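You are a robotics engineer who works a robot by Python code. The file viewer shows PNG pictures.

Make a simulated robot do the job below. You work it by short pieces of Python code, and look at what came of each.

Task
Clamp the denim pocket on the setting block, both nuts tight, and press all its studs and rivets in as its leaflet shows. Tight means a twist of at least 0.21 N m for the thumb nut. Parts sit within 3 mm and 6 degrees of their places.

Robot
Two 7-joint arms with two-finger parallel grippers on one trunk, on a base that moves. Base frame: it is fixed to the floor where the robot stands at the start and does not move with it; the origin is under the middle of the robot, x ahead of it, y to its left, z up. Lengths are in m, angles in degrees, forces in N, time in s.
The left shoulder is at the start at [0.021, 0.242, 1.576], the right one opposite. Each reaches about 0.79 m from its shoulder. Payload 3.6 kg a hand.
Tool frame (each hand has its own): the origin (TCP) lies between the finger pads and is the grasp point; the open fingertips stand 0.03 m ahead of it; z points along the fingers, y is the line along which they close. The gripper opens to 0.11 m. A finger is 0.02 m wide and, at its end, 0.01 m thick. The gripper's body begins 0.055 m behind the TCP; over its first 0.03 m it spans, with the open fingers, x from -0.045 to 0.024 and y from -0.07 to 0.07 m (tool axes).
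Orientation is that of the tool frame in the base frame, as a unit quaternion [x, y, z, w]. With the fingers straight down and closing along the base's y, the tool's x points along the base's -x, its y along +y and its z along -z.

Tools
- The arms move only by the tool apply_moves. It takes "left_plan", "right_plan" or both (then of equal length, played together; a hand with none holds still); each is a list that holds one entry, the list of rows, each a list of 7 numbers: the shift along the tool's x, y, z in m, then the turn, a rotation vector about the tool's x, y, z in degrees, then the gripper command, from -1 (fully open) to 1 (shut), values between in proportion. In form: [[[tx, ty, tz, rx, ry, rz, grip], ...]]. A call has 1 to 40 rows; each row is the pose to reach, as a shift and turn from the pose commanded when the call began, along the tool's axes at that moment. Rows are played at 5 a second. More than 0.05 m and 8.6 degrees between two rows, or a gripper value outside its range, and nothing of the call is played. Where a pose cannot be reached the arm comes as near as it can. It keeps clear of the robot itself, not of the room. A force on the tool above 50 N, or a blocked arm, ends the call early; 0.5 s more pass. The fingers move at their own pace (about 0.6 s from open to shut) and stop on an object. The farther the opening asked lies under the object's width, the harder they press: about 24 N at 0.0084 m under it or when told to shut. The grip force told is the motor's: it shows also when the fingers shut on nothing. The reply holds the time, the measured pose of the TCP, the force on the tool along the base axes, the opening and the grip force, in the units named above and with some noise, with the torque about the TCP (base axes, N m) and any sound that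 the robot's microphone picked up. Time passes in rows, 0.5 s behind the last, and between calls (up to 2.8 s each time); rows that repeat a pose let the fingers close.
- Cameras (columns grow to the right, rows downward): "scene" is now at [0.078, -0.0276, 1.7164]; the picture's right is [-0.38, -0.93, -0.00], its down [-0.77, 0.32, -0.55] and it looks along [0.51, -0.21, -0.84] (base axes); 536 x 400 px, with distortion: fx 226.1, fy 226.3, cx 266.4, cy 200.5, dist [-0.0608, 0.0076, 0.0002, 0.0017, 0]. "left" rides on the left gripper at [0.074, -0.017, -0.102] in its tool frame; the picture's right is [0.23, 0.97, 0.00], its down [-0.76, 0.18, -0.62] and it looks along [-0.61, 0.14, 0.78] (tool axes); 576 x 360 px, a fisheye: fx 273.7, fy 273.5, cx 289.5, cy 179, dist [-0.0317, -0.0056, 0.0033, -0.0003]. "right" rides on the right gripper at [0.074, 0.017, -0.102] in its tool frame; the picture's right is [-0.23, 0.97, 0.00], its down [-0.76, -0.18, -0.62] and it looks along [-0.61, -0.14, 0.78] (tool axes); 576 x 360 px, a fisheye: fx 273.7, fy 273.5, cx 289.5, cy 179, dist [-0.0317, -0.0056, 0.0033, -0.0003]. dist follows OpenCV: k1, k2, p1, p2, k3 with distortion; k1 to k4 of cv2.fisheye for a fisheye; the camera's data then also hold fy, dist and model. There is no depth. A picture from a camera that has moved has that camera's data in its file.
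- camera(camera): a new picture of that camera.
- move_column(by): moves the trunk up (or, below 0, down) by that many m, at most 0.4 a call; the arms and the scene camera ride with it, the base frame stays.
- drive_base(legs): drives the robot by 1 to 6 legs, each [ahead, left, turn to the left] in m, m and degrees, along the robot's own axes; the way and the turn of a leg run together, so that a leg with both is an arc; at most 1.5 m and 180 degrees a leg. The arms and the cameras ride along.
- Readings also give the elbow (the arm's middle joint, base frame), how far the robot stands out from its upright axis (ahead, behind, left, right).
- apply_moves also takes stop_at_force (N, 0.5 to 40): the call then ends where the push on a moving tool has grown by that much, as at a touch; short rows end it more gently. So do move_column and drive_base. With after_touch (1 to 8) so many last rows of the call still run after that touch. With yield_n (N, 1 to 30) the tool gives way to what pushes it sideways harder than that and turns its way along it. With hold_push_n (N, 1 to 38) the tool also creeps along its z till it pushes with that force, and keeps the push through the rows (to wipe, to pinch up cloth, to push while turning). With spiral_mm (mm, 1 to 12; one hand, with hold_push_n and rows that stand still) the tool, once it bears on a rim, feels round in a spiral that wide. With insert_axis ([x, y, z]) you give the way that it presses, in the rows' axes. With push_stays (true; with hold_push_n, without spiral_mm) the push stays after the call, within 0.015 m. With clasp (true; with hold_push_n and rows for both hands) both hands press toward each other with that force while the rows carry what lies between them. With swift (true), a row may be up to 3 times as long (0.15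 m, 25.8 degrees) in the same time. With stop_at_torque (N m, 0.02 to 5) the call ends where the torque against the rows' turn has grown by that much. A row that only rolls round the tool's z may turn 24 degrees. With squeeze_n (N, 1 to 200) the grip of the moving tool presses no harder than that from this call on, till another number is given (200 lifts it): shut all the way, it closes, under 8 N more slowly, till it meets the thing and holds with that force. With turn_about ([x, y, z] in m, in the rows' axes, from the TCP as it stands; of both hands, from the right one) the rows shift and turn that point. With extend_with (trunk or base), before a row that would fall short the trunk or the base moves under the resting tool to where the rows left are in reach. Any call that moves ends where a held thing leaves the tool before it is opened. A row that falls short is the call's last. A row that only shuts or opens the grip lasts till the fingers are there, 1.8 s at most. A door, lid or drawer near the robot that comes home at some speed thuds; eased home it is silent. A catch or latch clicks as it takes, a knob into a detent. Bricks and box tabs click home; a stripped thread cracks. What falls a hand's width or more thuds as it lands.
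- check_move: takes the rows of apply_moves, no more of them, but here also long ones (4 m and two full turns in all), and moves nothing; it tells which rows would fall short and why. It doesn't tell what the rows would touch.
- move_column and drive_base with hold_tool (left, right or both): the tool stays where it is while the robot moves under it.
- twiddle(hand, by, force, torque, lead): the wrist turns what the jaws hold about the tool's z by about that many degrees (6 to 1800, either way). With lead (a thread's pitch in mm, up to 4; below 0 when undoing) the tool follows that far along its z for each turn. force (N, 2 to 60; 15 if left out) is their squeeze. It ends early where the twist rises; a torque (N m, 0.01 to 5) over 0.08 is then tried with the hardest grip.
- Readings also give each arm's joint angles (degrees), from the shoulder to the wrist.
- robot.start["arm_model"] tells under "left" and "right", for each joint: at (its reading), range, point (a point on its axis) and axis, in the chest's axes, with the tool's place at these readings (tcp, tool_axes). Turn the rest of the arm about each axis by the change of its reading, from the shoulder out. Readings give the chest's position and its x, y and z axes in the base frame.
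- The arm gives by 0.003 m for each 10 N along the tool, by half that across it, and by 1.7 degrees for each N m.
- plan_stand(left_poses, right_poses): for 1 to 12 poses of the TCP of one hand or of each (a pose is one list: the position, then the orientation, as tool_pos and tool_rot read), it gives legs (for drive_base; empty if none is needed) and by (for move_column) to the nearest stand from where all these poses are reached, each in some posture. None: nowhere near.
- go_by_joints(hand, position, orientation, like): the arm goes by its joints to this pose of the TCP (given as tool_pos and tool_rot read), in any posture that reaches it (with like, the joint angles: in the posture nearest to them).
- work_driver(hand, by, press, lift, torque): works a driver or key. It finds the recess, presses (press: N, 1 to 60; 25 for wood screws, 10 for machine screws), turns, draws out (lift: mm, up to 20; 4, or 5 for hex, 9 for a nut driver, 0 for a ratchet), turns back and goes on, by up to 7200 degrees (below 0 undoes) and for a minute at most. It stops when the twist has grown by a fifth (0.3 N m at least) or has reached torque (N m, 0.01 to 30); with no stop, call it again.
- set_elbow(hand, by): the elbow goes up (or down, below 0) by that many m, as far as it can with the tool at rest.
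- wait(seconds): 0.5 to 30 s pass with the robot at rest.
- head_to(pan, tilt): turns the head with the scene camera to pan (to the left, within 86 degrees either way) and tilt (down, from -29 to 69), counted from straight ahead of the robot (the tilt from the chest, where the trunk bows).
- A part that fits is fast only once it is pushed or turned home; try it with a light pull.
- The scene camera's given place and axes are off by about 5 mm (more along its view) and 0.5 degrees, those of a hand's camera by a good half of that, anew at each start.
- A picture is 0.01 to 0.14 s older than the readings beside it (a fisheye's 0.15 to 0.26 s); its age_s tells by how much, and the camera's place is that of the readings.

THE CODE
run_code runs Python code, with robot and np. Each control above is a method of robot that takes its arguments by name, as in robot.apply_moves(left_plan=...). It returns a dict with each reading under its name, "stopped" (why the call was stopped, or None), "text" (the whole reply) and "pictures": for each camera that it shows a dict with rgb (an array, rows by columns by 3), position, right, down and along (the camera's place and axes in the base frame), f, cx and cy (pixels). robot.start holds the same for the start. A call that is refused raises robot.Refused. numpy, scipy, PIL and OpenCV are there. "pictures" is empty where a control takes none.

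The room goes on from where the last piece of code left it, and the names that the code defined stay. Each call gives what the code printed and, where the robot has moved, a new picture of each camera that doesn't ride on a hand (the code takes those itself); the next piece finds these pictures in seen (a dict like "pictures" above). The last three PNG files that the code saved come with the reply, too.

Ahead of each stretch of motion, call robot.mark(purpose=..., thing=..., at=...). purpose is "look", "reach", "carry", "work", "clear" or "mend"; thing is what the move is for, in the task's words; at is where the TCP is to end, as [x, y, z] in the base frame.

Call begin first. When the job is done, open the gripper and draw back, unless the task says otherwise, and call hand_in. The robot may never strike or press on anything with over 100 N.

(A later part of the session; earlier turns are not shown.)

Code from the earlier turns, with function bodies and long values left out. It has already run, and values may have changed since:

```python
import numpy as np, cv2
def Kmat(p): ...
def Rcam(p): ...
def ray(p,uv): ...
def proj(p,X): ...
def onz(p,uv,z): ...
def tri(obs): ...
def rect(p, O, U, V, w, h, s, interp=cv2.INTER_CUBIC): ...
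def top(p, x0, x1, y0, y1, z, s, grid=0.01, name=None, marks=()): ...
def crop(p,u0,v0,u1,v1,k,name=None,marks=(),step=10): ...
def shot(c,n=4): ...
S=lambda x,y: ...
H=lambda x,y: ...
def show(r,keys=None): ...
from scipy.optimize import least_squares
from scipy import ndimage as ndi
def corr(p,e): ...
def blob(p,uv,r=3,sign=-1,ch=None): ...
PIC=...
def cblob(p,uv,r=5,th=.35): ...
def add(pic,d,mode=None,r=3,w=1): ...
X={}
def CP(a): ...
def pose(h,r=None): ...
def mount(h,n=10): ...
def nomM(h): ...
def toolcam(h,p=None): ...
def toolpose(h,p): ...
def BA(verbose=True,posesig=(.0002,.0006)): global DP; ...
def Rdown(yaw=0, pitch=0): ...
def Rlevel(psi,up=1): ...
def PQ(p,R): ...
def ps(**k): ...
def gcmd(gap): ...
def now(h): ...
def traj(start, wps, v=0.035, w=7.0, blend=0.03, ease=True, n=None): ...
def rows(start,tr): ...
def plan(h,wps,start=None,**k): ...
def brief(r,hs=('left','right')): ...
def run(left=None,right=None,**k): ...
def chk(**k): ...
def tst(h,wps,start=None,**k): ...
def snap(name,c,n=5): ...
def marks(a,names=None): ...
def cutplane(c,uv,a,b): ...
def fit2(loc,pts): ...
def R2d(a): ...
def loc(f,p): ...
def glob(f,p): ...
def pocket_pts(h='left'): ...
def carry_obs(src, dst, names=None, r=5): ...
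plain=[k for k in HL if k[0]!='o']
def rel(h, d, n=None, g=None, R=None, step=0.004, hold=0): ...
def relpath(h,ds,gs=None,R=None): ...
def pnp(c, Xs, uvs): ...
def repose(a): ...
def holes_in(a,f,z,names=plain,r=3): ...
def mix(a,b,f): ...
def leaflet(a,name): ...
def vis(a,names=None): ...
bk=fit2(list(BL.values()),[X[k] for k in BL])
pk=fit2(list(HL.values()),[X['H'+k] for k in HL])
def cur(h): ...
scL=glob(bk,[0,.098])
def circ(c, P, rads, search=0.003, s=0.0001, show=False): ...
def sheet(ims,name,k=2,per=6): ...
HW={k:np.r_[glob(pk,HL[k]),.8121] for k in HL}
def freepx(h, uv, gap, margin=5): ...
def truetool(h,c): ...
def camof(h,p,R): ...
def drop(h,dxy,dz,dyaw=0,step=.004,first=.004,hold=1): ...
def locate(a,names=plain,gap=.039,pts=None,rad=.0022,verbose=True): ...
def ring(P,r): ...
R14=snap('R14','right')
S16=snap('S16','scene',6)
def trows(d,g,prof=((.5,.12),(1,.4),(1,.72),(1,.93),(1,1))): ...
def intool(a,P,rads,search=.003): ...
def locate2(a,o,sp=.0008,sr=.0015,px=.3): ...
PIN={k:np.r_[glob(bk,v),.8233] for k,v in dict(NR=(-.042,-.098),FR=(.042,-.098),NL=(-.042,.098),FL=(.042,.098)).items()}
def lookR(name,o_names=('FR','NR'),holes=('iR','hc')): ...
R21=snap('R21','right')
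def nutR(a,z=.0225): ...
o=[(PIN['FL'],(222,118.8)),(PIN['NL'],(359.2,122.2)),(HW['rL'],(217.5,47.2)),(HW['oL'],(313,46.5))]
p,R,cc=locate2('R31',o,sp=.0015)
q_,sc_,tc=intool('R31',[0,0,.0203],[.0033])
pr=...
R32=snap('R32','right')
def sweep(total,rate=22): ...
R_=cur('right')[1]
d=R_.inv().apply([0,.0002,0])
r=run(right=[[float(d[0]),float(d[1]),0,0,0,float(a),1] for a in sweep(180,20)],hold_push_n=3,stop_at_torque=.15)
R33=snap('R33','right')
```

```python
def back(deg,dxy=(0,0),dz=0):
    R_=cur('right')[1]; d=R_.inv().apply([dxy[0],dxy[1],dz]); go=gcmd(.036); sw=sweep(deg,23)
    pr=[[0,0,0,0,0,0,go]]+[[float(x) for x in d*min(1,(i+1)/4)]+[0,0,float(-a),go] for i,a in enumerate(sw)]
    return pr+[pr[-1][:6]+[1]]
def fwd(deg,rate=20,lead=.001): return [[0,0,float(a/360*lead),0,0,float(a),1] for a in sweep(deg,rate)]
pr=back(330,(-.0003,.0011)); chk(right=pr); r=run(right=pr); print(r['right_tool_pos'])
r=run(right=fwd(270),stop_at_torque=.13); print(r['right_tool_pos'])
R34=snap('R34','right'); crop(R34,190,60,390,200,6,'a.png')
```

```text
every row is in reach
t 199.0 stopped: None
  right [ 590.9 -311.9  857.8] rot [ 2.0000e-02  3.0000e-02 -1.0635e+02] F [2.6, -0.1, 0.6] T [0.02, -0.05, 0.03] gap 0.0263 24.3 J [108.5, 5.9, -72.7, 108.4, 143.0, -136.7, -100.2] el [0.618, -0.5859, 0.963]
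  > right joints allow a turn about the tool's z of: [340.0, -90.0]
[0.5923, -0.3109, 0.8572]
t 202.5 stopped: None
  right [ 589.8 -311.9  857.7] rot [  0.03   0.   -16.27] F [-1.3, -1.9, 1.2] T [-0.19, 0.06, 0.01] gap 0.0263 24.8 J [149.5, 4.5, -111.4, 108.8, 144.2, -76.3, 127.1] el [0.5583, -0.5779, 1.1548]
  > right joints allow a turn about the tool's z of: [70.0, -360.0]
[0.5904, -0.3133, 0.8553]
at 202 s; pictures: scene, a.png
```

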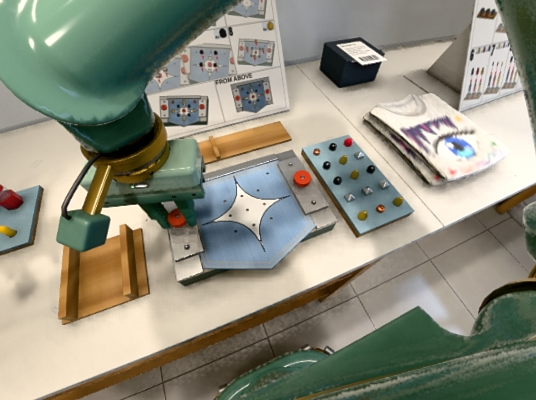

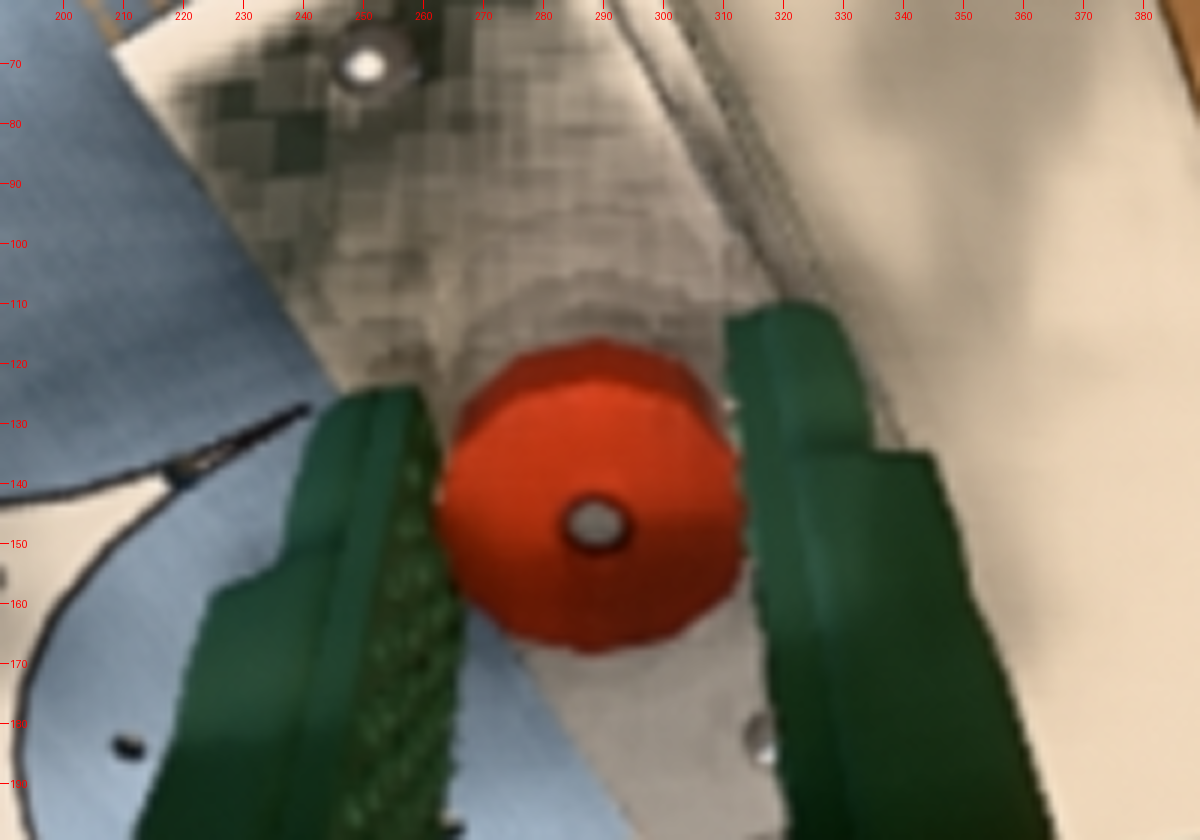

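```python
tot=450
for i in range(3):
    r=run(right=back(270,(-.0003,-.0014) if i==0 else (0,0)))
    y0=(cur('right')[1]*Rdown().inv()).as_euler('xyz',degrees=True)[2]
    r=run(right=fwd(270,20 if i<2 else 16),stop_at_torque=.13); print(r['right_tool_pos'])
    y1=(cur('right')[1]*Rdown().inv()).as_euler('xyz',degrees=True)[2]; tot+=(y0-y1)%360; print('total',tot)
    if r['stopped']: break
R35=snap('R35','right'); crop(R35,190,60,390,200,6,'a.png')
```

```text
t 206.4 stopped: None
  right [ 589.7 -313.6  856.6] rot [  -0.34    0.21 -106.57] F [0.7, -1.4, 1.5] T [0.02, -0.04, 0.06] gap 0.0263 23.9 J [108.3, 6.4, -72.9, 108.7, 142.5, -135.9, -100.8] el [0.6192, -0.59, 0.9619]
  > right joints allow a turn about the tool's z of: [340.0, -90.0]
t 209.9 stopped: None
  right [ 591.1 -312.9  856.6] rot [  0.23  -0.13 -16.68] F [2.0, -1.8, 0.4] T [0.0, 0.01, -0.06] gap 0.0263 24.2 J [149.9, 4.7, -111.3, 109.0, 144.0, -76.3, 127.6] el [0.5606, -0.5788, 1.1539]
  > right joints allow a turn about the tool's z of: [70.0, -360.0]
[0.5904, -0.3124, 0.8558]
total 720.1420040034186
t 213.8 stopped: None
  right [ 591.5 -314.5  855.7] rot [ 1.0000e-01  6.0000e-02 -1.0648e+02] F [2.4, -1.4, 0.4] T [-0.05, -0.03, -0.03] gap 0.0263 24.0 J [108.4, 6.3, -73.3, 108.8, 142.2, -135.6, -100.8] el [0.6196, -0.5855, 0.9621]
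  > right joints allow a turn about the tool's z of: [340.0, -90.0]
t 217.2 stopped: None
  right [ 591.6 -313.7  854.6] rot [  0.13  -0.08 -16.79] F [0.0, -2.0, 0.1] T [-0.04, -0.05, 0.01] gap 0.0263 24.5 J [150.0, 4.1, -112.7, 108.8, 144.0, -74.6, 126.4] el [0.5595, -0.5771, 1.1572]
  > right joints allow a turn about the tool's z of: [70.0, -360.0]
[0.5921, -0.3135, 0.8545]
total 990.4382818990074
t 221.2 stopped: None
  right [ 589.8 -314.4  855.5] rot [-4.0000e-02  1.1000e-01 -1.0635e+02] F [1.3, -0.2, -0.1] T [-0.05, -0.11, 0.05] gap 0.0263 23.5 J [108.5, 6.5, -73.4, 108.9, 141.9, -135.2, -101.3] el [0.6217, -0.5902, 0.9608]
  > right joints allow a turn about the tool's z of: [340.0, -90.0]
t 225.3 stopped: None
  right [ 590.6 -313.1  854.3] rot [  0.18  -0.06 -16.76] F [2.3, -2.6, 2.1] T [-0.08, -0.21, 0.06] gap 0.0263 23.8 J [149.9, 4.1, -112.6, 108.9, 143.7, -74.7, 126.6] el [0.5616, -0.5758, 1.1581]
  > right joints allow a turn about the tool's z of: [70.0, -360.0]
[0.5925, -0.3136, 0.8541]
total 1260.8701049950175
at 225 s; pictures: scene, a.png
```

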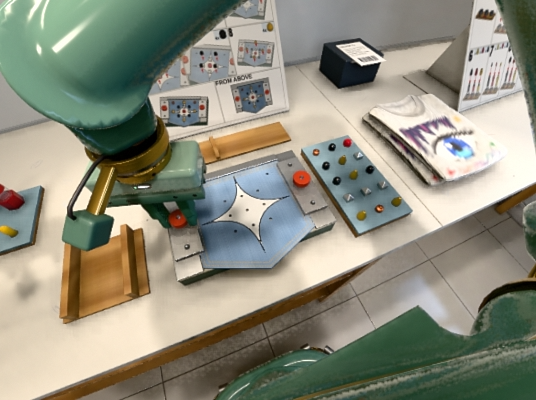

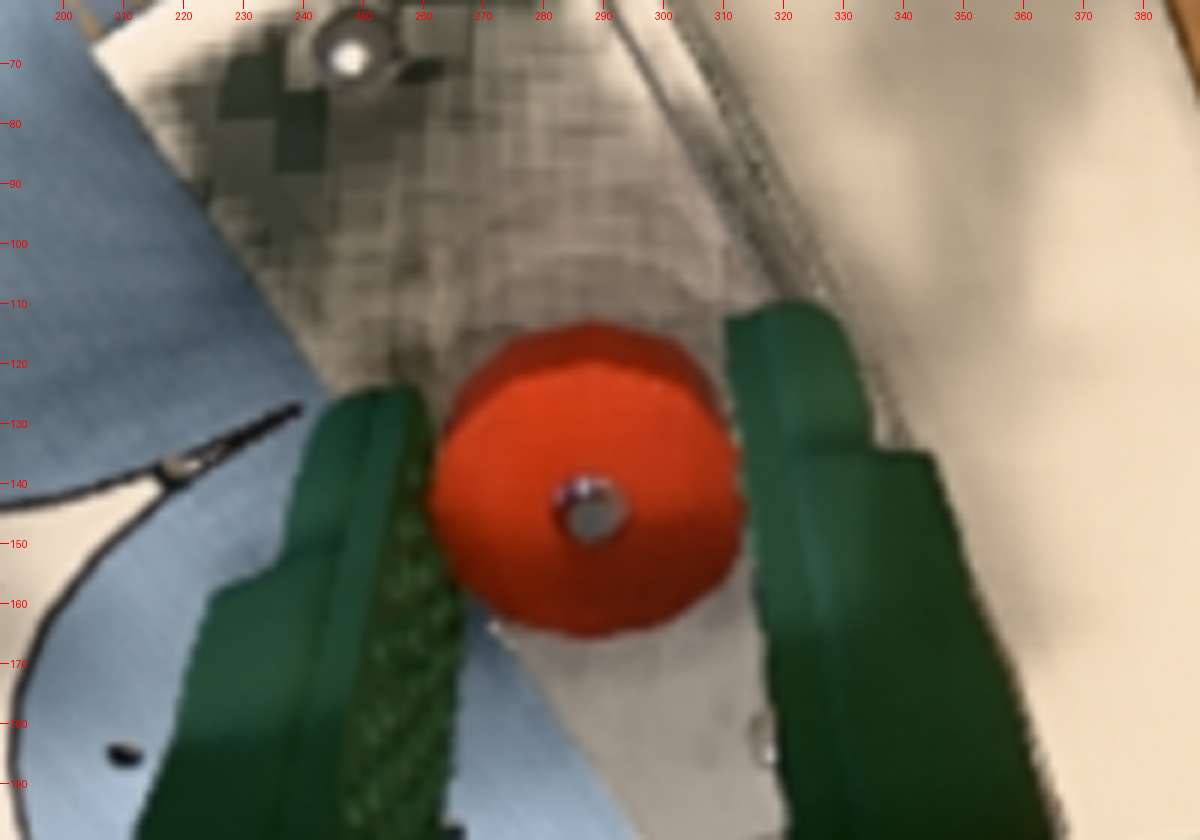

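```python
r=run(right=back(270,(0,-.0002)))
y0=(cur('right')[1]*Rdown().inv()).as_euler('xyz',degrees=True)[2]
r=run(right=fwd(270,10),stop_at_torque=.15); print(r['right_tool_pos'])
y1=(cur('right')[1]*Rdown().inv()).as_euler('xyz',degrees=True)[2]; tot+=(y0-y1)%360; print('total',tot)
R36=snap('R36','right'); crop(R36,190,60,390,200,6,'a.png')
```

```text
t 230.1 stopped: None
  right [ 591.1 -313.5  853.2] rot [-7.0000e-02  3.3000e-01 -1.0598e+02] F [2.5, 1.3, 0.1] T [0.04, -0.06, 0.01] gap 0.0263 23.8 J [107.2, 6.4, -72.7, 109.1, 141.9, -136.6, -100.7] el [0.6181, -0.5897, 0.9544]
  > right joints allow a turn about the tool's z of: [340.0, -90.0]
t 235.7 stopped: stopped in row 20 (right hand): the torque grew by the amount asked; the commanded pose is now the measured one
  right [ 589.9 -313.6  854.4] rot [ 3.000e-02 -3.600e-01  6.417e+01] F [1.4, -2.1, -0.8] T [0.01, -0.06, -0.14] gap 0.0263 23.9 J [144.2, 6.3, -107.5, 109.2, 140.3, -81.2, 51.6] el [0.5749, -0.5862, 1.133]
  > right joints allow a turn about the tool's z of: [150.0, -280.0]
  > stopped in row 20 (right hand): the torque grew by the amount asked; the commanded pose is now the measured one
[0.5919, -0.3137, 0.8529]
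total 1450.6104249400246
at 236 s; pictures: scene, a.png
```

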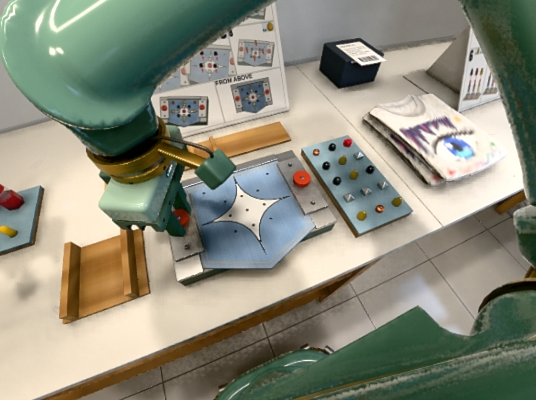

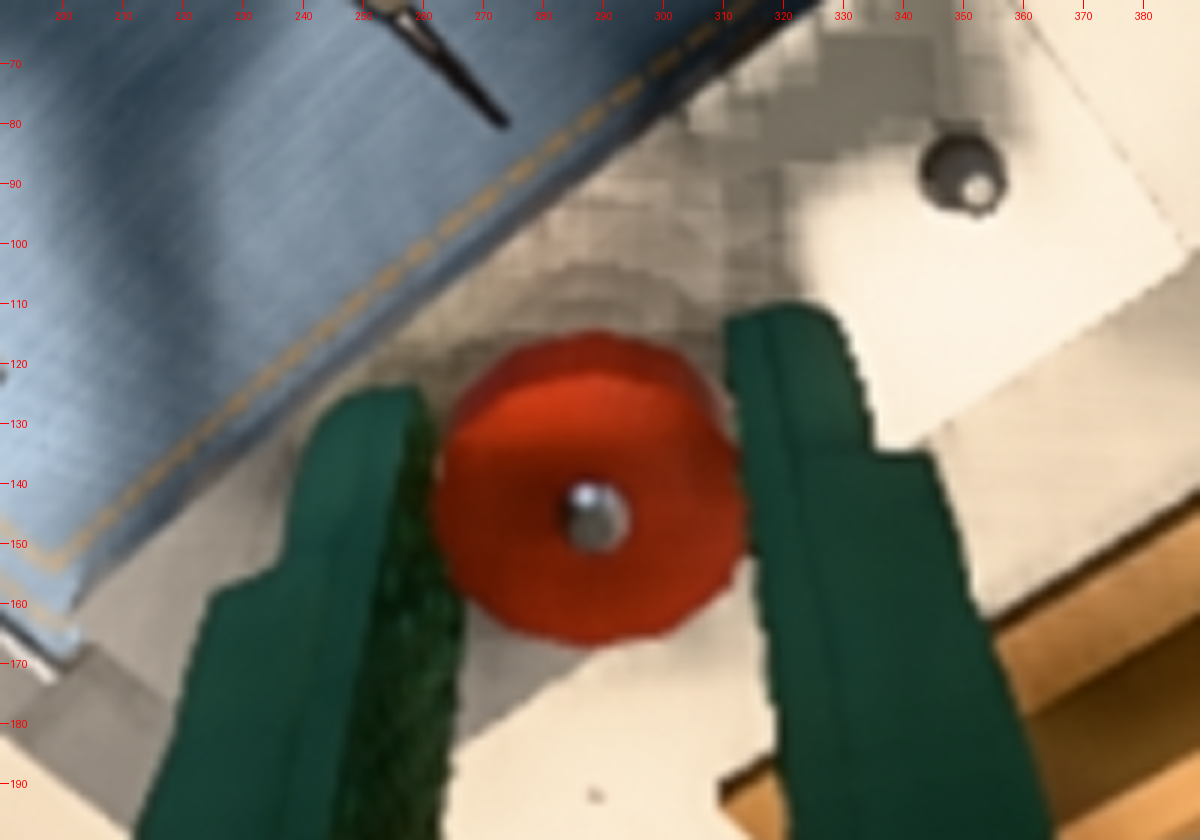

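```python
for i,a_ in enumerate((16,8,6,6)):
    n=int(np.ceil(a_/2.7)); r=run(right=[[0,0,0,0,0,a_*(j+1)/n,1] for j in range(n)])
    if r['right_ft_torque'][2]>=.28 or r['stopped']: break
R37=snap('R37','right'); sheet([crop(R36,245,100,330,175,9),crop(R37,245,100,330,175,9)],'a.png',1)
```

```text
t 237.3 stopped: None
  right [ 590.8 -313.1  853.5] rot [ 4.000e-02 -4.200e-01  4.881e+01] F [0.3, -3.1, 0.1] T [0.02, 0.03, 0.22] gap 0.0263 24.9 J [147.4, 5.2, -110.4, 109.1, 142.0, -77.3, 63.8] el [0.5695, -0.5832, 1.1471]
  > right joints allow a turn about the tool's z of: [130.0, -290.0]
t 238.2 stopped: None
  right [ 590.9 -312.4  853.9] rot [ 3.00e-02 -4.10e-01  4.09e+01] F [0.7, -2.9, -0.7] T [0.02, -0.04, 0.2] gap 0.0263 23.8 J [149.0, 4.5, -111.9, 109.1, 142.9, -75.3, 69.9] el [0.5617, -0.5822, 1.1532]
  > right joints allow a turn about the tool's z of: [130.0, -300.0]
t 239.2 stopped: None
  right [ 591.2 -312.8  854.1] rot [ 0.11 -0.25 34.57] F [-0.6, -2.3, -0.6] T [0.03, -0.04, 0.22] gap 0.0263 24.1 J [147.6, 4.9, -111.1, 109.0, 142.1, -76.4, 77.2] el [0.57, -0.5794, 1.1517]
  > right joints allow a turn about the tool's z of: [120.0, -310.0]
t 240.2 stopped: None
  right [ 589.6 -312.9  853.5] rot [ 0.13 -0.15 28.66] F [0.6, -1.6, -0.1] T [0.02, -0.03, 0.23] gap 0.0263 24.0 J [149.0, 4.4, -112.3, 109.1, 142.9, -74.9, 81.8] el [0.5617, -0.5775, 1.1579]
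  > right joints allow a turn about the tool's z of: [110.0, -310.0]
at 240 s; pictures: scene, a.png
```

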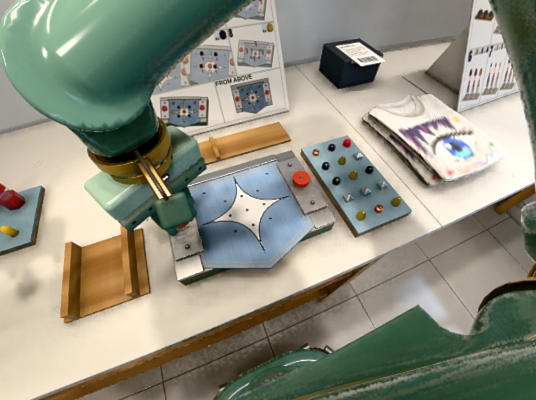

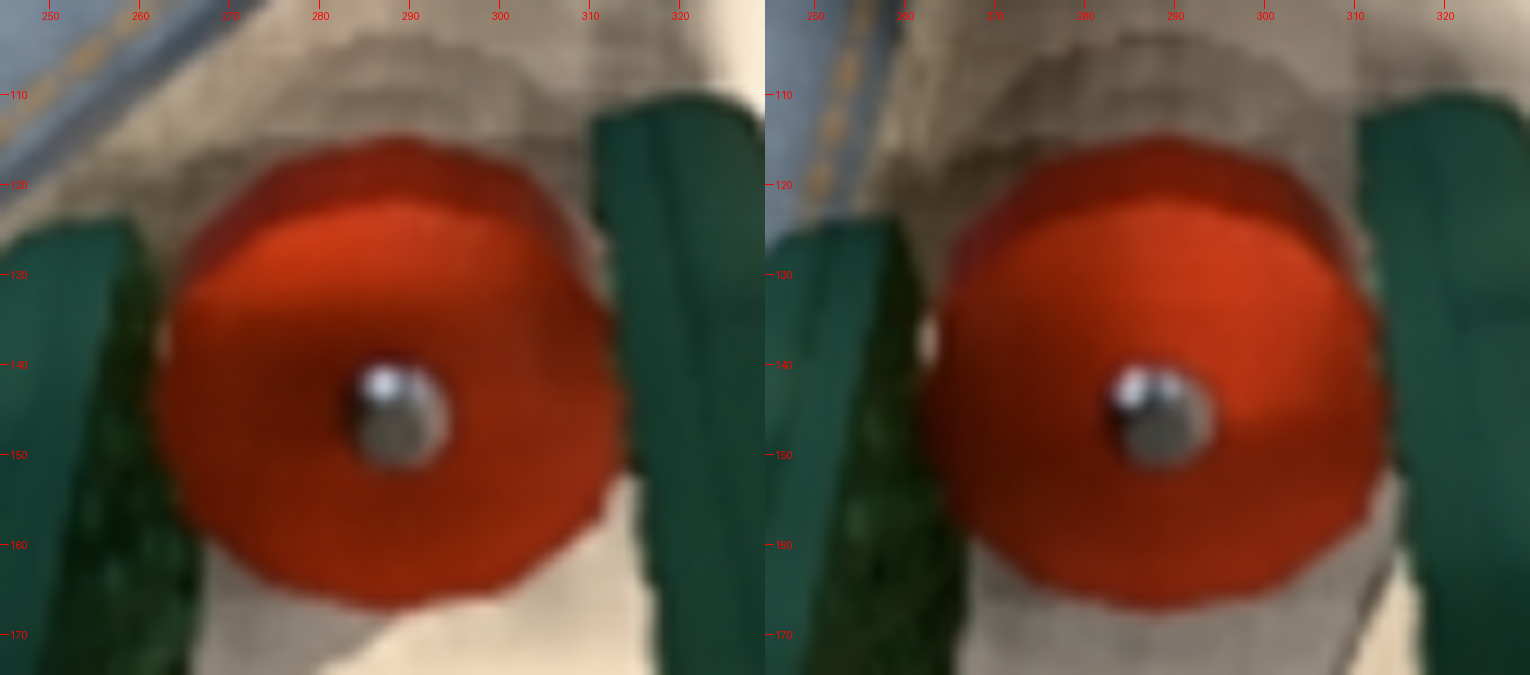

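```python
S37=snap('S37','scene',6); cs=CP('S37')
print([( (onz(cs,cblob(S37,proj(cs,X[k]),6),X[k][2])-X[k])*1e3).round(1) for k in('t40','t01','t42')])
print([( (onz(cs,blob(S37,proj(cs,HW[k]),2),.8121)-HW[k])*1e3).round(1) for k in('hc','rR','dNR','iR','iN')])
for i,a_ in enumerate((24,12,10)):
    n=int(np.ceil(a_/4)); r=run(right=[[0,0,0,0,0,a_*(j+1)/n,1] for j in range(n)])
    if r['right_ft_torque'][2]>=.29 or r['stopped']: break
```

```text
[array([0.1, 0.1, 0. ]), array([-0.6,  0.2,  0. ]), array([-0.1,  0.3,  0. ])]
[array([-0.1, -0.2,  0. ]), array([ 0. , -0.6,  0. ]), array([ 0.5, -0.3,  0. ]), array([ 0.1, -0.6,  0. ]), array([-0.2,  0.1,  0. ])]
t 241.7 stopped: None
  right [ 589.5 -312.9  853.4] rot [ 0.27 -0.06  4.62] F [-2.6, -1.8, 0.2] T [0.12, -0.01, 0.28] gap 0.0263 23.9 J [149.1, 4.3, -112.5, 108.9, 143.3, -74.7, 105.3] el [0.5624, -0.5782, 1.1582]
  > right joints allow a turn about the tool's z of: [90.0, -340.0]
t 242.6 stopped: None
  right [ 591.4 -313.   852.9] rot [ 0.15 -0.01 -7.23] F [-3.7, -0.9, 1.5] T [0.04, -0.01, 0.33] gap 0.0264 23.5 J [150.1, 4.4, -112.1, 109.0, 144.0, -75.1, 117.3] el [0.5626, -0.578, 1.156]
  > right joints allow a turn about the tool's z of: [80.0, -350.0]
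at 243 s; pictures: scene
```

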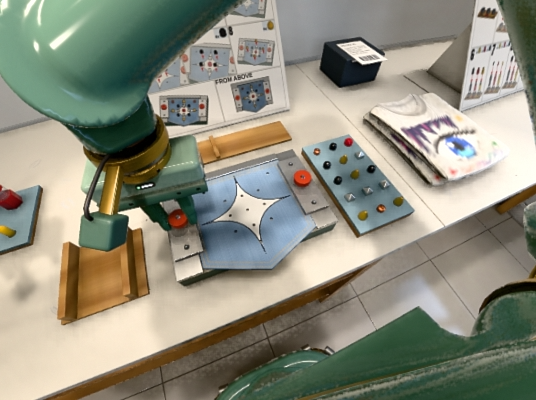

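```python
st=cur('right')
TR={(i,j):np.array([.5025+.038*i-.001*j,-.578-.036*j-.001*i]) for i in range(5) for j in range(3)}
base=[(st[0]+[0,0,.04],st[1]),(np.array([.62,-.5,.9]),Rdown(0))]
for k in[(4,2),(0,0),(0,2),(1,0),(1,2),(2,0)]:
    pts=base+[(np.r_[TR[k],.88],Rdown(-1.5)),(np.r_[TR[k],.825],Rdown(-1.5)),(np.r_[TR[k],.88],Rdown(-1.5)),(np.r_[HW['oN'][:2],.88],Rdown(-1)),(np.r_[HW['oN'][:2],.84],Rdown(-1))]
    print(k,robot.check_move(right_plan=[rows(st,[(p,R,0) for p,R in pts])])['text'][:260])
crop(R21,230,150,420,215,8,'a.png'); crop(S16,295,128,415,240,12,'b.png'); crop(R14,60,60,240,220,8,'c.png')
```

```text
(4, 2) every row is in reach
(0, 0) right hand would fall short: row 3, 4, 5, 6 (row 3: joint 4 at its end (1 is at the shoulder); short by 0.033 m and 0.0 degrees; another posture of the arm reaches the last pose; with extend_with the robot looks for a place from which the rows are in reach)
(0, 2) right hand would fall short: row 3, 4, 5, 6 (row 3: joint 4 at its end (1 is at the shoulder); short by 0.046 m and 0.0 degrees; another posture of the arm reaches the last pose; with extend_with the robot looks for a place from which the rows are in reach)
(1, 0) right hand would fall short: row 4 (row 4: joint 4 at its end (1 is at the shoulder); short by 0.028 m and 0.0 degrees; another posture of the arm reaches the last pose; with extend_with the robot looks for a place from which the rows are in reach)
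(1, 2) every row is in reach
(2, 0) every row is in reach
at 243 s; pictures: scene, a.png, b.png, c.png
```

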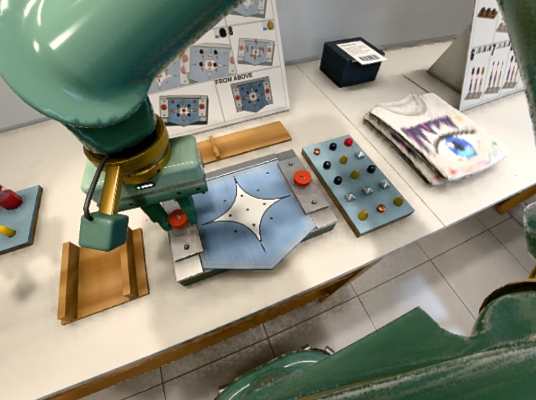

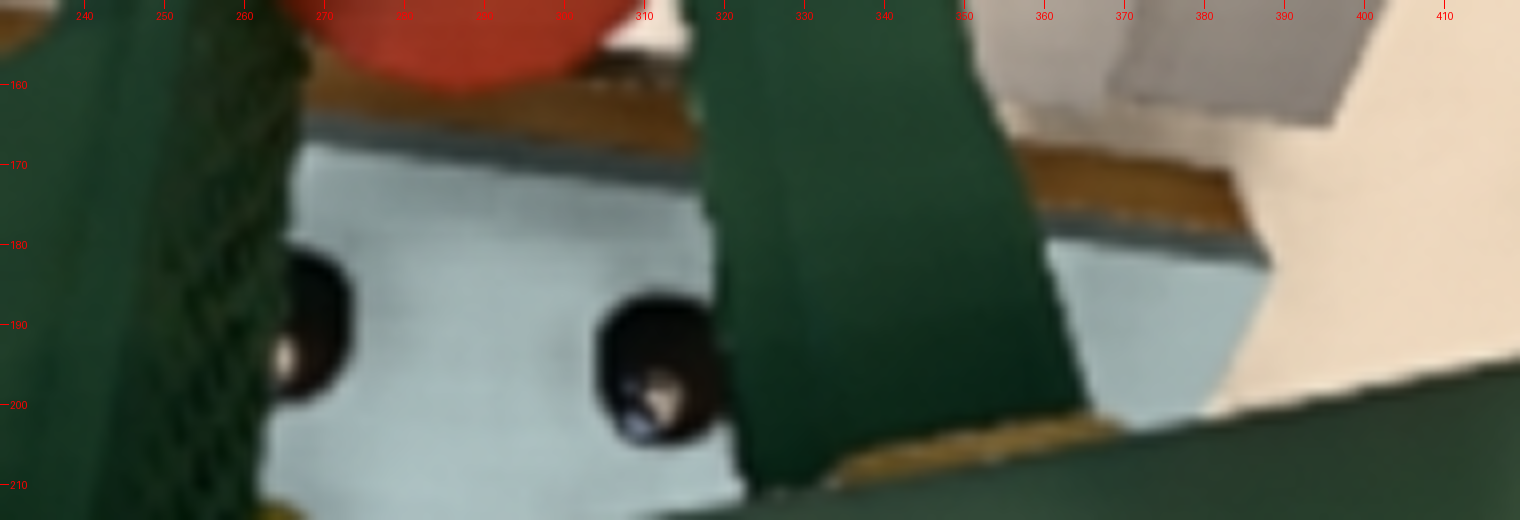

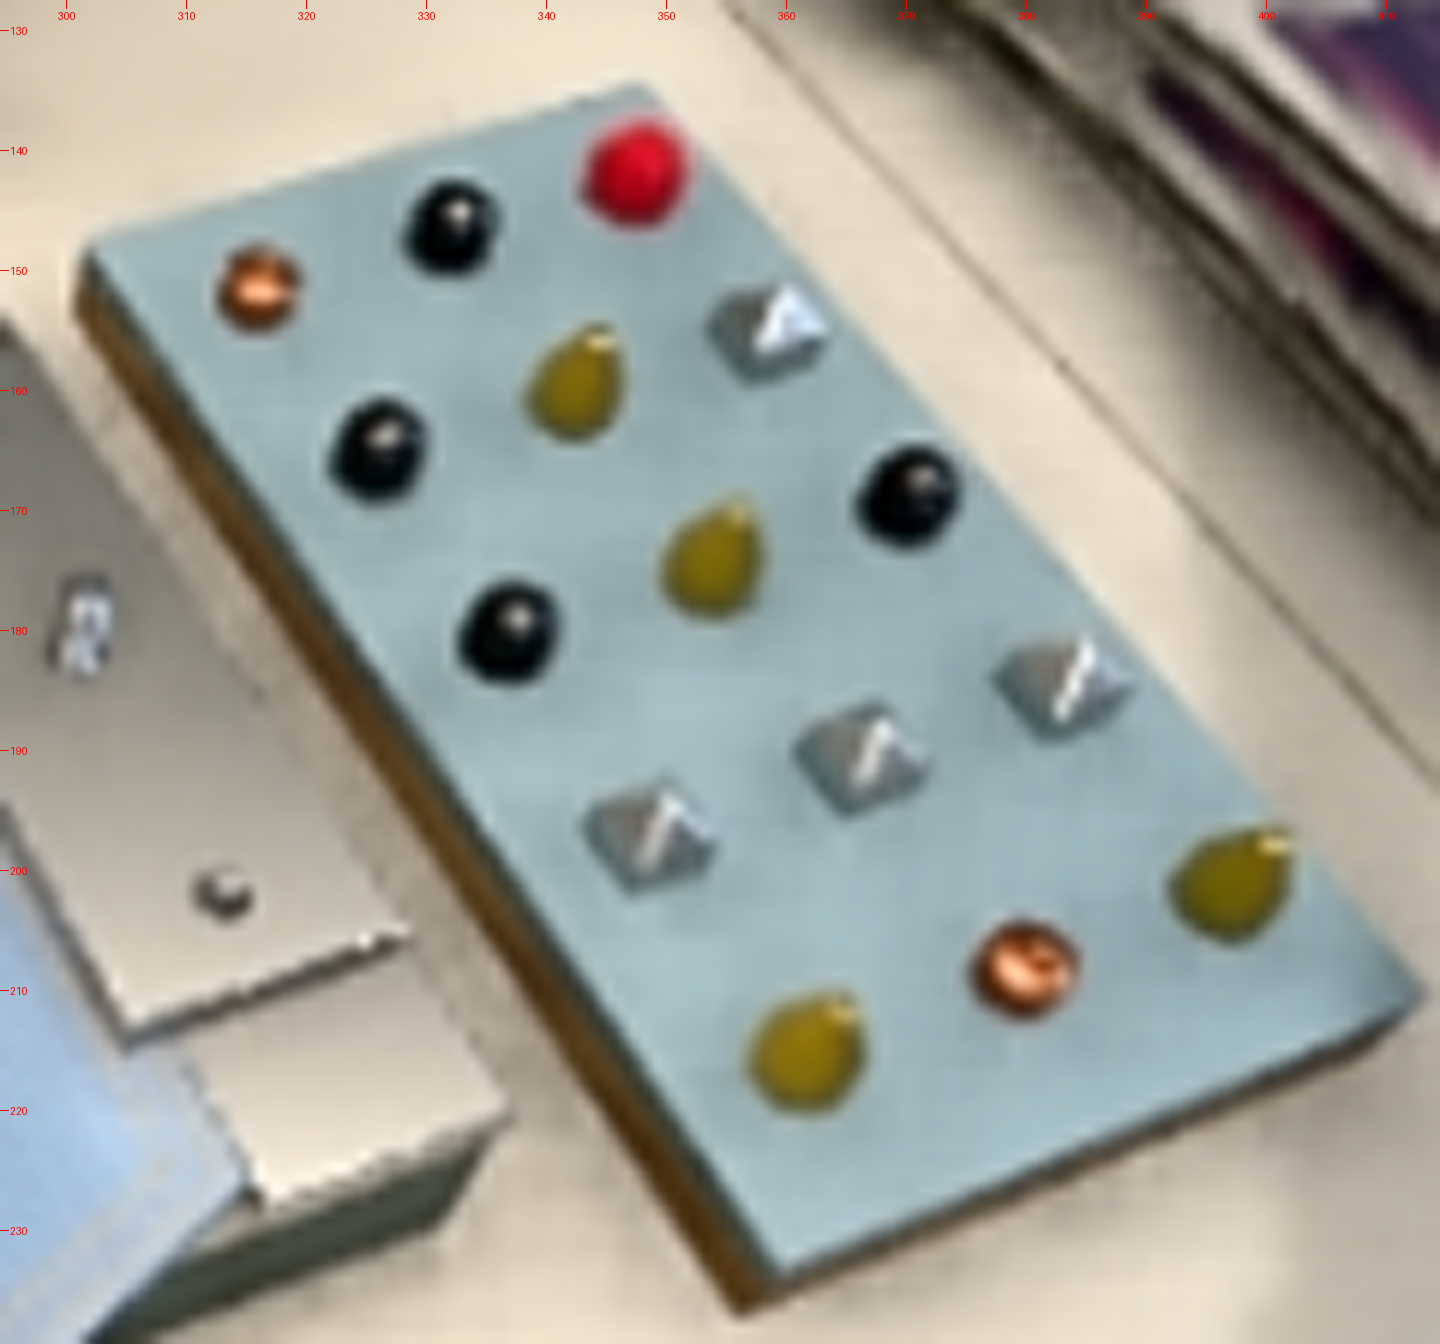

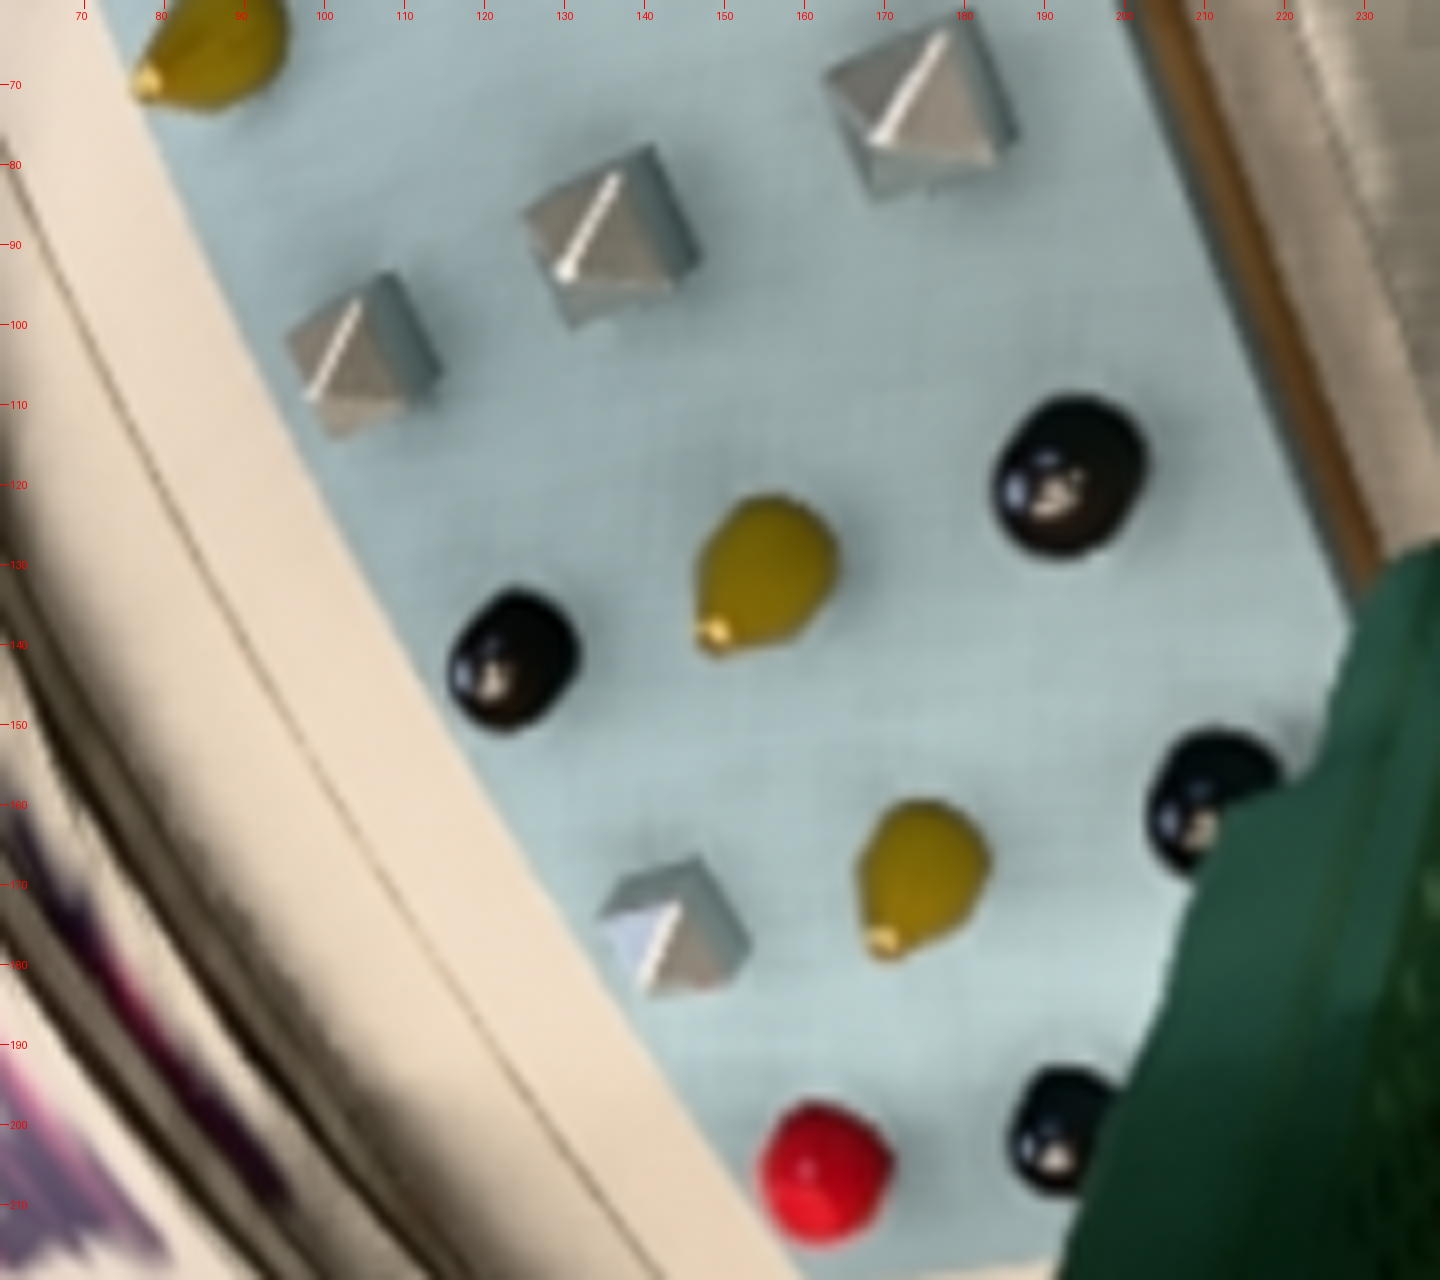

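```python
def posefit(a,names=plain,gap=.039):
    h=PIC[a][0]; c=CP(a); o=[(HW[k],proj(c,circ(c,HW[k],[.0022])[1])) for k in names if freepx(h,proj(c,HW[k]),gap)]
    return pnp(c,np.array([x[0] for x in o]),np.array([x[1] for x in o]))[0]
c14=posefit('R14'); c16=CP('S16'); cR2=CP('R2')
print('NL',tri([(c16,(358.7,233.5)),(cR2,(378.8,45.5)),(CP('L1'),(124.3,34.3))]))
print('NR',tri([(c16,(413.3,210)),(cR2,(267,64)),(CP('R1'),(318,149.5))]))
print('FL',tri([(c16,(301.5,148)),(CP('R21'),(388.3,182.7))]))
print('cone t21 apex',tri([(c16,(356.3,169.7)),(c14,(148.8,139.5)),(cR2,(339.5,149))]))
print('cone t31 apex',tri([(c16,(344.8,155.3)),(c14,(170,177.5)),(cR2,(343,176.5))]))
print('pyr t11 apex',tri([(c16,(368.3,187)),(c14,(130.3,93.5)),(cR2,(334.3,117.3))]))
print('pyr t10 apex',tri([(c16,(350.5,194)),(c14,(169.3,76.7)),(cR2,(369.5,110.5))]))
print('pyr t10 NL foot',tri([(c16,(347.7,201.8)),(c14,(180.5,60.5))]),'t11',tri([(c16,(365.3,195.5)),(c14,(140.8,77.7))]))
def upline(c,P,uv):
    return least_squares(lambda z:proj(c,np.r_[P[:2],z])-uv,[P[2]]).x[0]
for zt in(.7935,.795):
    P_=onz(c14,(140.8,77.7),zt); print(P_,upline(c14,P_,(136.7,81.2))-zt,onz(c14,(147,92),zt)-P_)
top(c14,.48,.67,-.68,-.56,.7945,.00014,.01,'a.png')
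```

```text
NL (array([ 0.47961882, -0.55995448,  0.79424863]), [array([ 0.7, -0.1]), array([ 0.1, -0. ]), array([0.7, 0.3])])
NR (array([ 0.47798842, -0.66952022,  0.79403406]), [array([-0.2,  0.6]), array([-0.7, -0.1]), array([0.3, 1.1])])
FL (array([ 0.66782024, -0.55602473,  0.80826309]), [array([ 0.3, -0.6]), array([-0.5, -1.7])])
cone t21 apex (array([ 0.57886496, -0.61680392,  0.8114771 ]), [array([-0.1,  0.4]), array([-0.4,  0.1]), array([0.1, 0.5])])
cone t31 apex (array([ 0.61632197, -0.61736044,  0.81148464]), [array([-0.3,  0.3]), array([-0.7, -0. ]), array([0. , 0.4])])
pyr t11 apex (array([ 0.54141729, -0.61628775,  0.80796011]), [array([-0.2,  0.2]), array([-0.7,  1.7]), array([ 0.2, -0.9])])
pyr t10 apex (array([ 0.54133549, -0.58013822,  0.80762187]), [array([-0.1,  0.1]), array([-0.4,  0.8]), array([ 0.1, -0.3])])
pyr t10 NL foot (array([ 0.53396485, -0.57189336,  0.79955983]), [array([-0.4,  0. ]), array([-1. , -0.1])]) t11 (array([ 0.5342681 , -0.60967419,  0.79594439]), [array([-0.5,  0.2]), array([-1. ,  0.3])])
[ 0.53468404 -0.61040715  0.7935    ] 0.007063795534418715 [ 0.01268063 -0.00017367  0.        ]
[ 0.53452258 -0.60940592  0.795     ] 0.007004787546099678 [ 0.0125747  -0.00017221  0.        ]
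at 243 s; pictures: a.png
```

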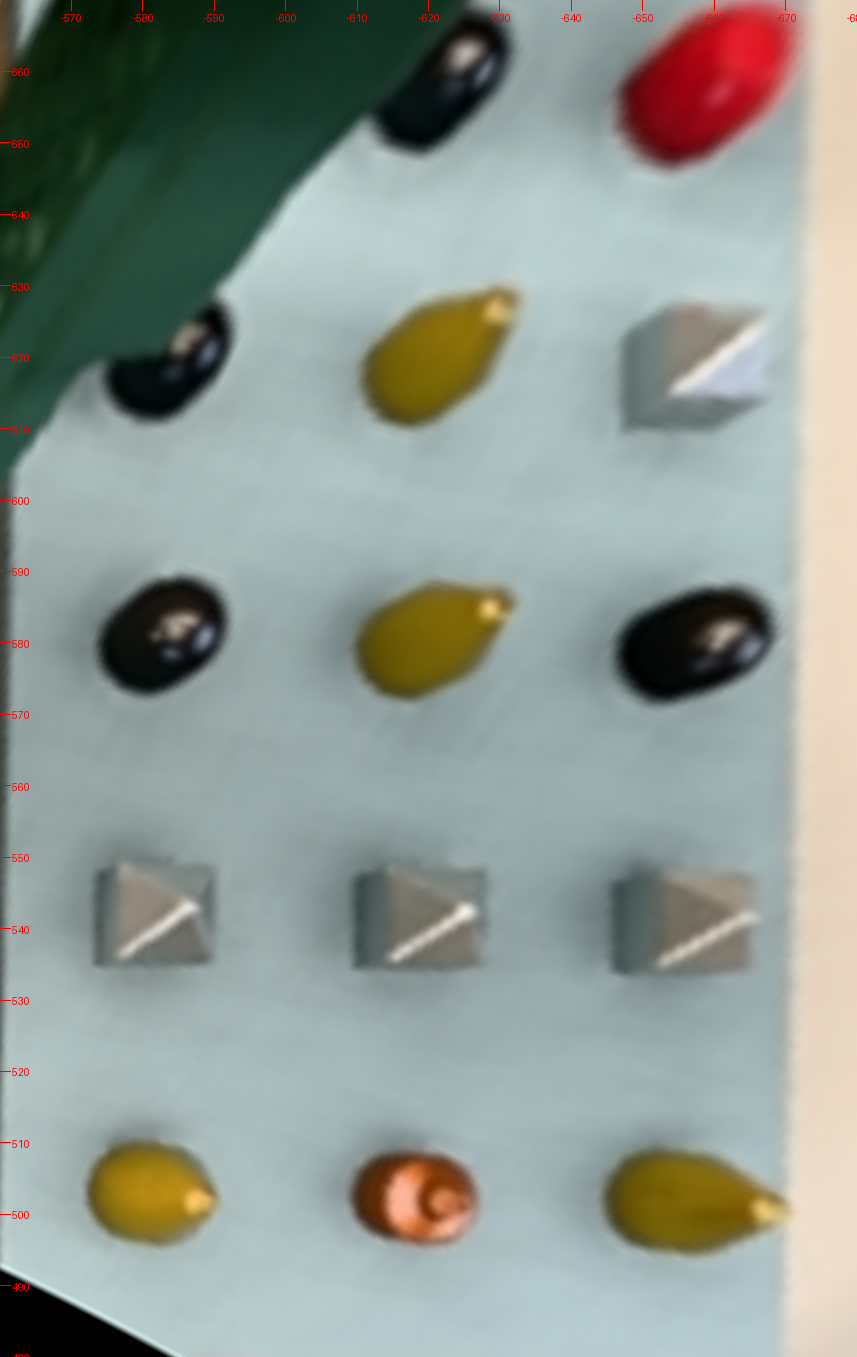

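```python
ZP=.8121; ZT=.7942
def prof(c,P,N,rng,step=.0001,tw=.0004):
    t=np.arange(-rng,rng+1e-9,step); T=np.cross(N,[0,0,1.]); out=0
    img=c['rgb'].astype(np.float32)
    for s in(-tw,0,tw):
        uv=proj(c,P[:,None]+t[None,:,None]*N[:,None]+s*T[:,None]).astype(np.float32)
        out=out+cv2.remap(img,uv[...,0],uv[...,1],cv2.INTER_CUBIC)/3
    return t,ndi.gaussian_filter1d(out,2,axis=1)
def find(c,P,N,kind,rng):
    t,A=prof(c,P,N,rng+.001); L=np.log(np.maximum(A,0)+25)
    g=np.linalg.norm(np.gradient(A,axis=1),axis=2)/(A.mean((1,2))[:,None]+40)*10
    lum=A.mean(2); rid=(np.minimum(np.roll(lum,9,1),np.roll(lum,-9,1))-lum)/(lum.mean(1)[:,None]+40)
    S_=np.where(kind[:,None]==1,rid,g); S_=S_[:,10:-10]; t=t[10:-10]
    i=(S_*np.exp(-(t/(1.6*rng))**2)).argmax(1); ok=(i>0)&(i<len(t)-1); st_=S_[np.arange(len(i)),i]
    return t[i],st_,ok
# the star's outline, from pictures with fitted poses
cs_=[c14,posefit('R15'),posefit('L10'),posefit('L12')]
tt=np.radians(np.linspace(22,68,15)); fitv=[]
for c in cs_:
    pts=[]
    for sx in(1,-1):
        for sy in(1,-1):
            a=.072; L_=np.c_[sx*a*np.cos(tt)**4,sy*a*np.sin(tt)**4]; n=np.c_[sx*np.sin(tt)**2,sy*np.cos(tt)**2]; n/=np.linalg.norm(n,axis=1)[:,None]
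            P_=np.array([np.r_[glob(pk,v),ZP] for v in L_]); N_=np.c_[n@R2d(pk[1]).T,0*tt]
            d,s_,ok=find(c,P_,N_,np.ones(len(tt)),.004); pts.append(d*1e3)
    print(np.round(pts,1)[:,::2])
top(cs_[1],.50,.66,-.49,-.33,ZP,.00013,.01,'a.png',marks=[glob(pk,[.072*np.cos(t)**4,.072*np.sin(t)**4]) for t in tt]+list(HW.values()))
```

```text
[[ 0.   0.  -0.1  0.1  0.4  0.2  0.5  0.6]
 [ 0.5  0.3  0.1  0.2  0.2  0.1  0.1  0.1]
 [-4.   0.4  0.3  0.3  0.2  0.2  0.3  0.2]
 [-4.   0.  -0.1  0.1  0.2  0.4  0.5  0.7]]
[[ 0.2  0.1  0.   0.2  0.4  0.3  0.4  0.6]
 [ 0.4  0.4  0.2  0.2  0.3  0.2  0.3  0.4]
 [-4.   0.3  0.2  0.2  0.3  0.3  0.3  0.4]
 [-4.   0.1  0.   0.1  0.2  0.3  0.4  0.5]]
[[0.7 0.4 0.2 0.3 0.3 0.1 0.2 0.3]
 [0.2 0.1 0.  0.2 0.3 0.3 0.5 0.5]
 [0.4 0.2 0.2 0.3 0.4 0.5 0.6 0.8]
 [0.5 0.4 0.2 0.2 0.2 0.2 0.1 0.3]]
[[ 0.1  0.2  0.1  0.3  0.4  0.4  0.4  0.5]
 [-3.2  0.3  0.1  0.3  0.4  0.3  0.4  0.6]
 [ 0.4  0.3  0.2  0.2  0.2  0.4  0.4  0.5]
 [ 0.3  0.2  0.1  0.2  0.2  0.3  0.3  0.4]]
at 243 s; pictures: a.png
```

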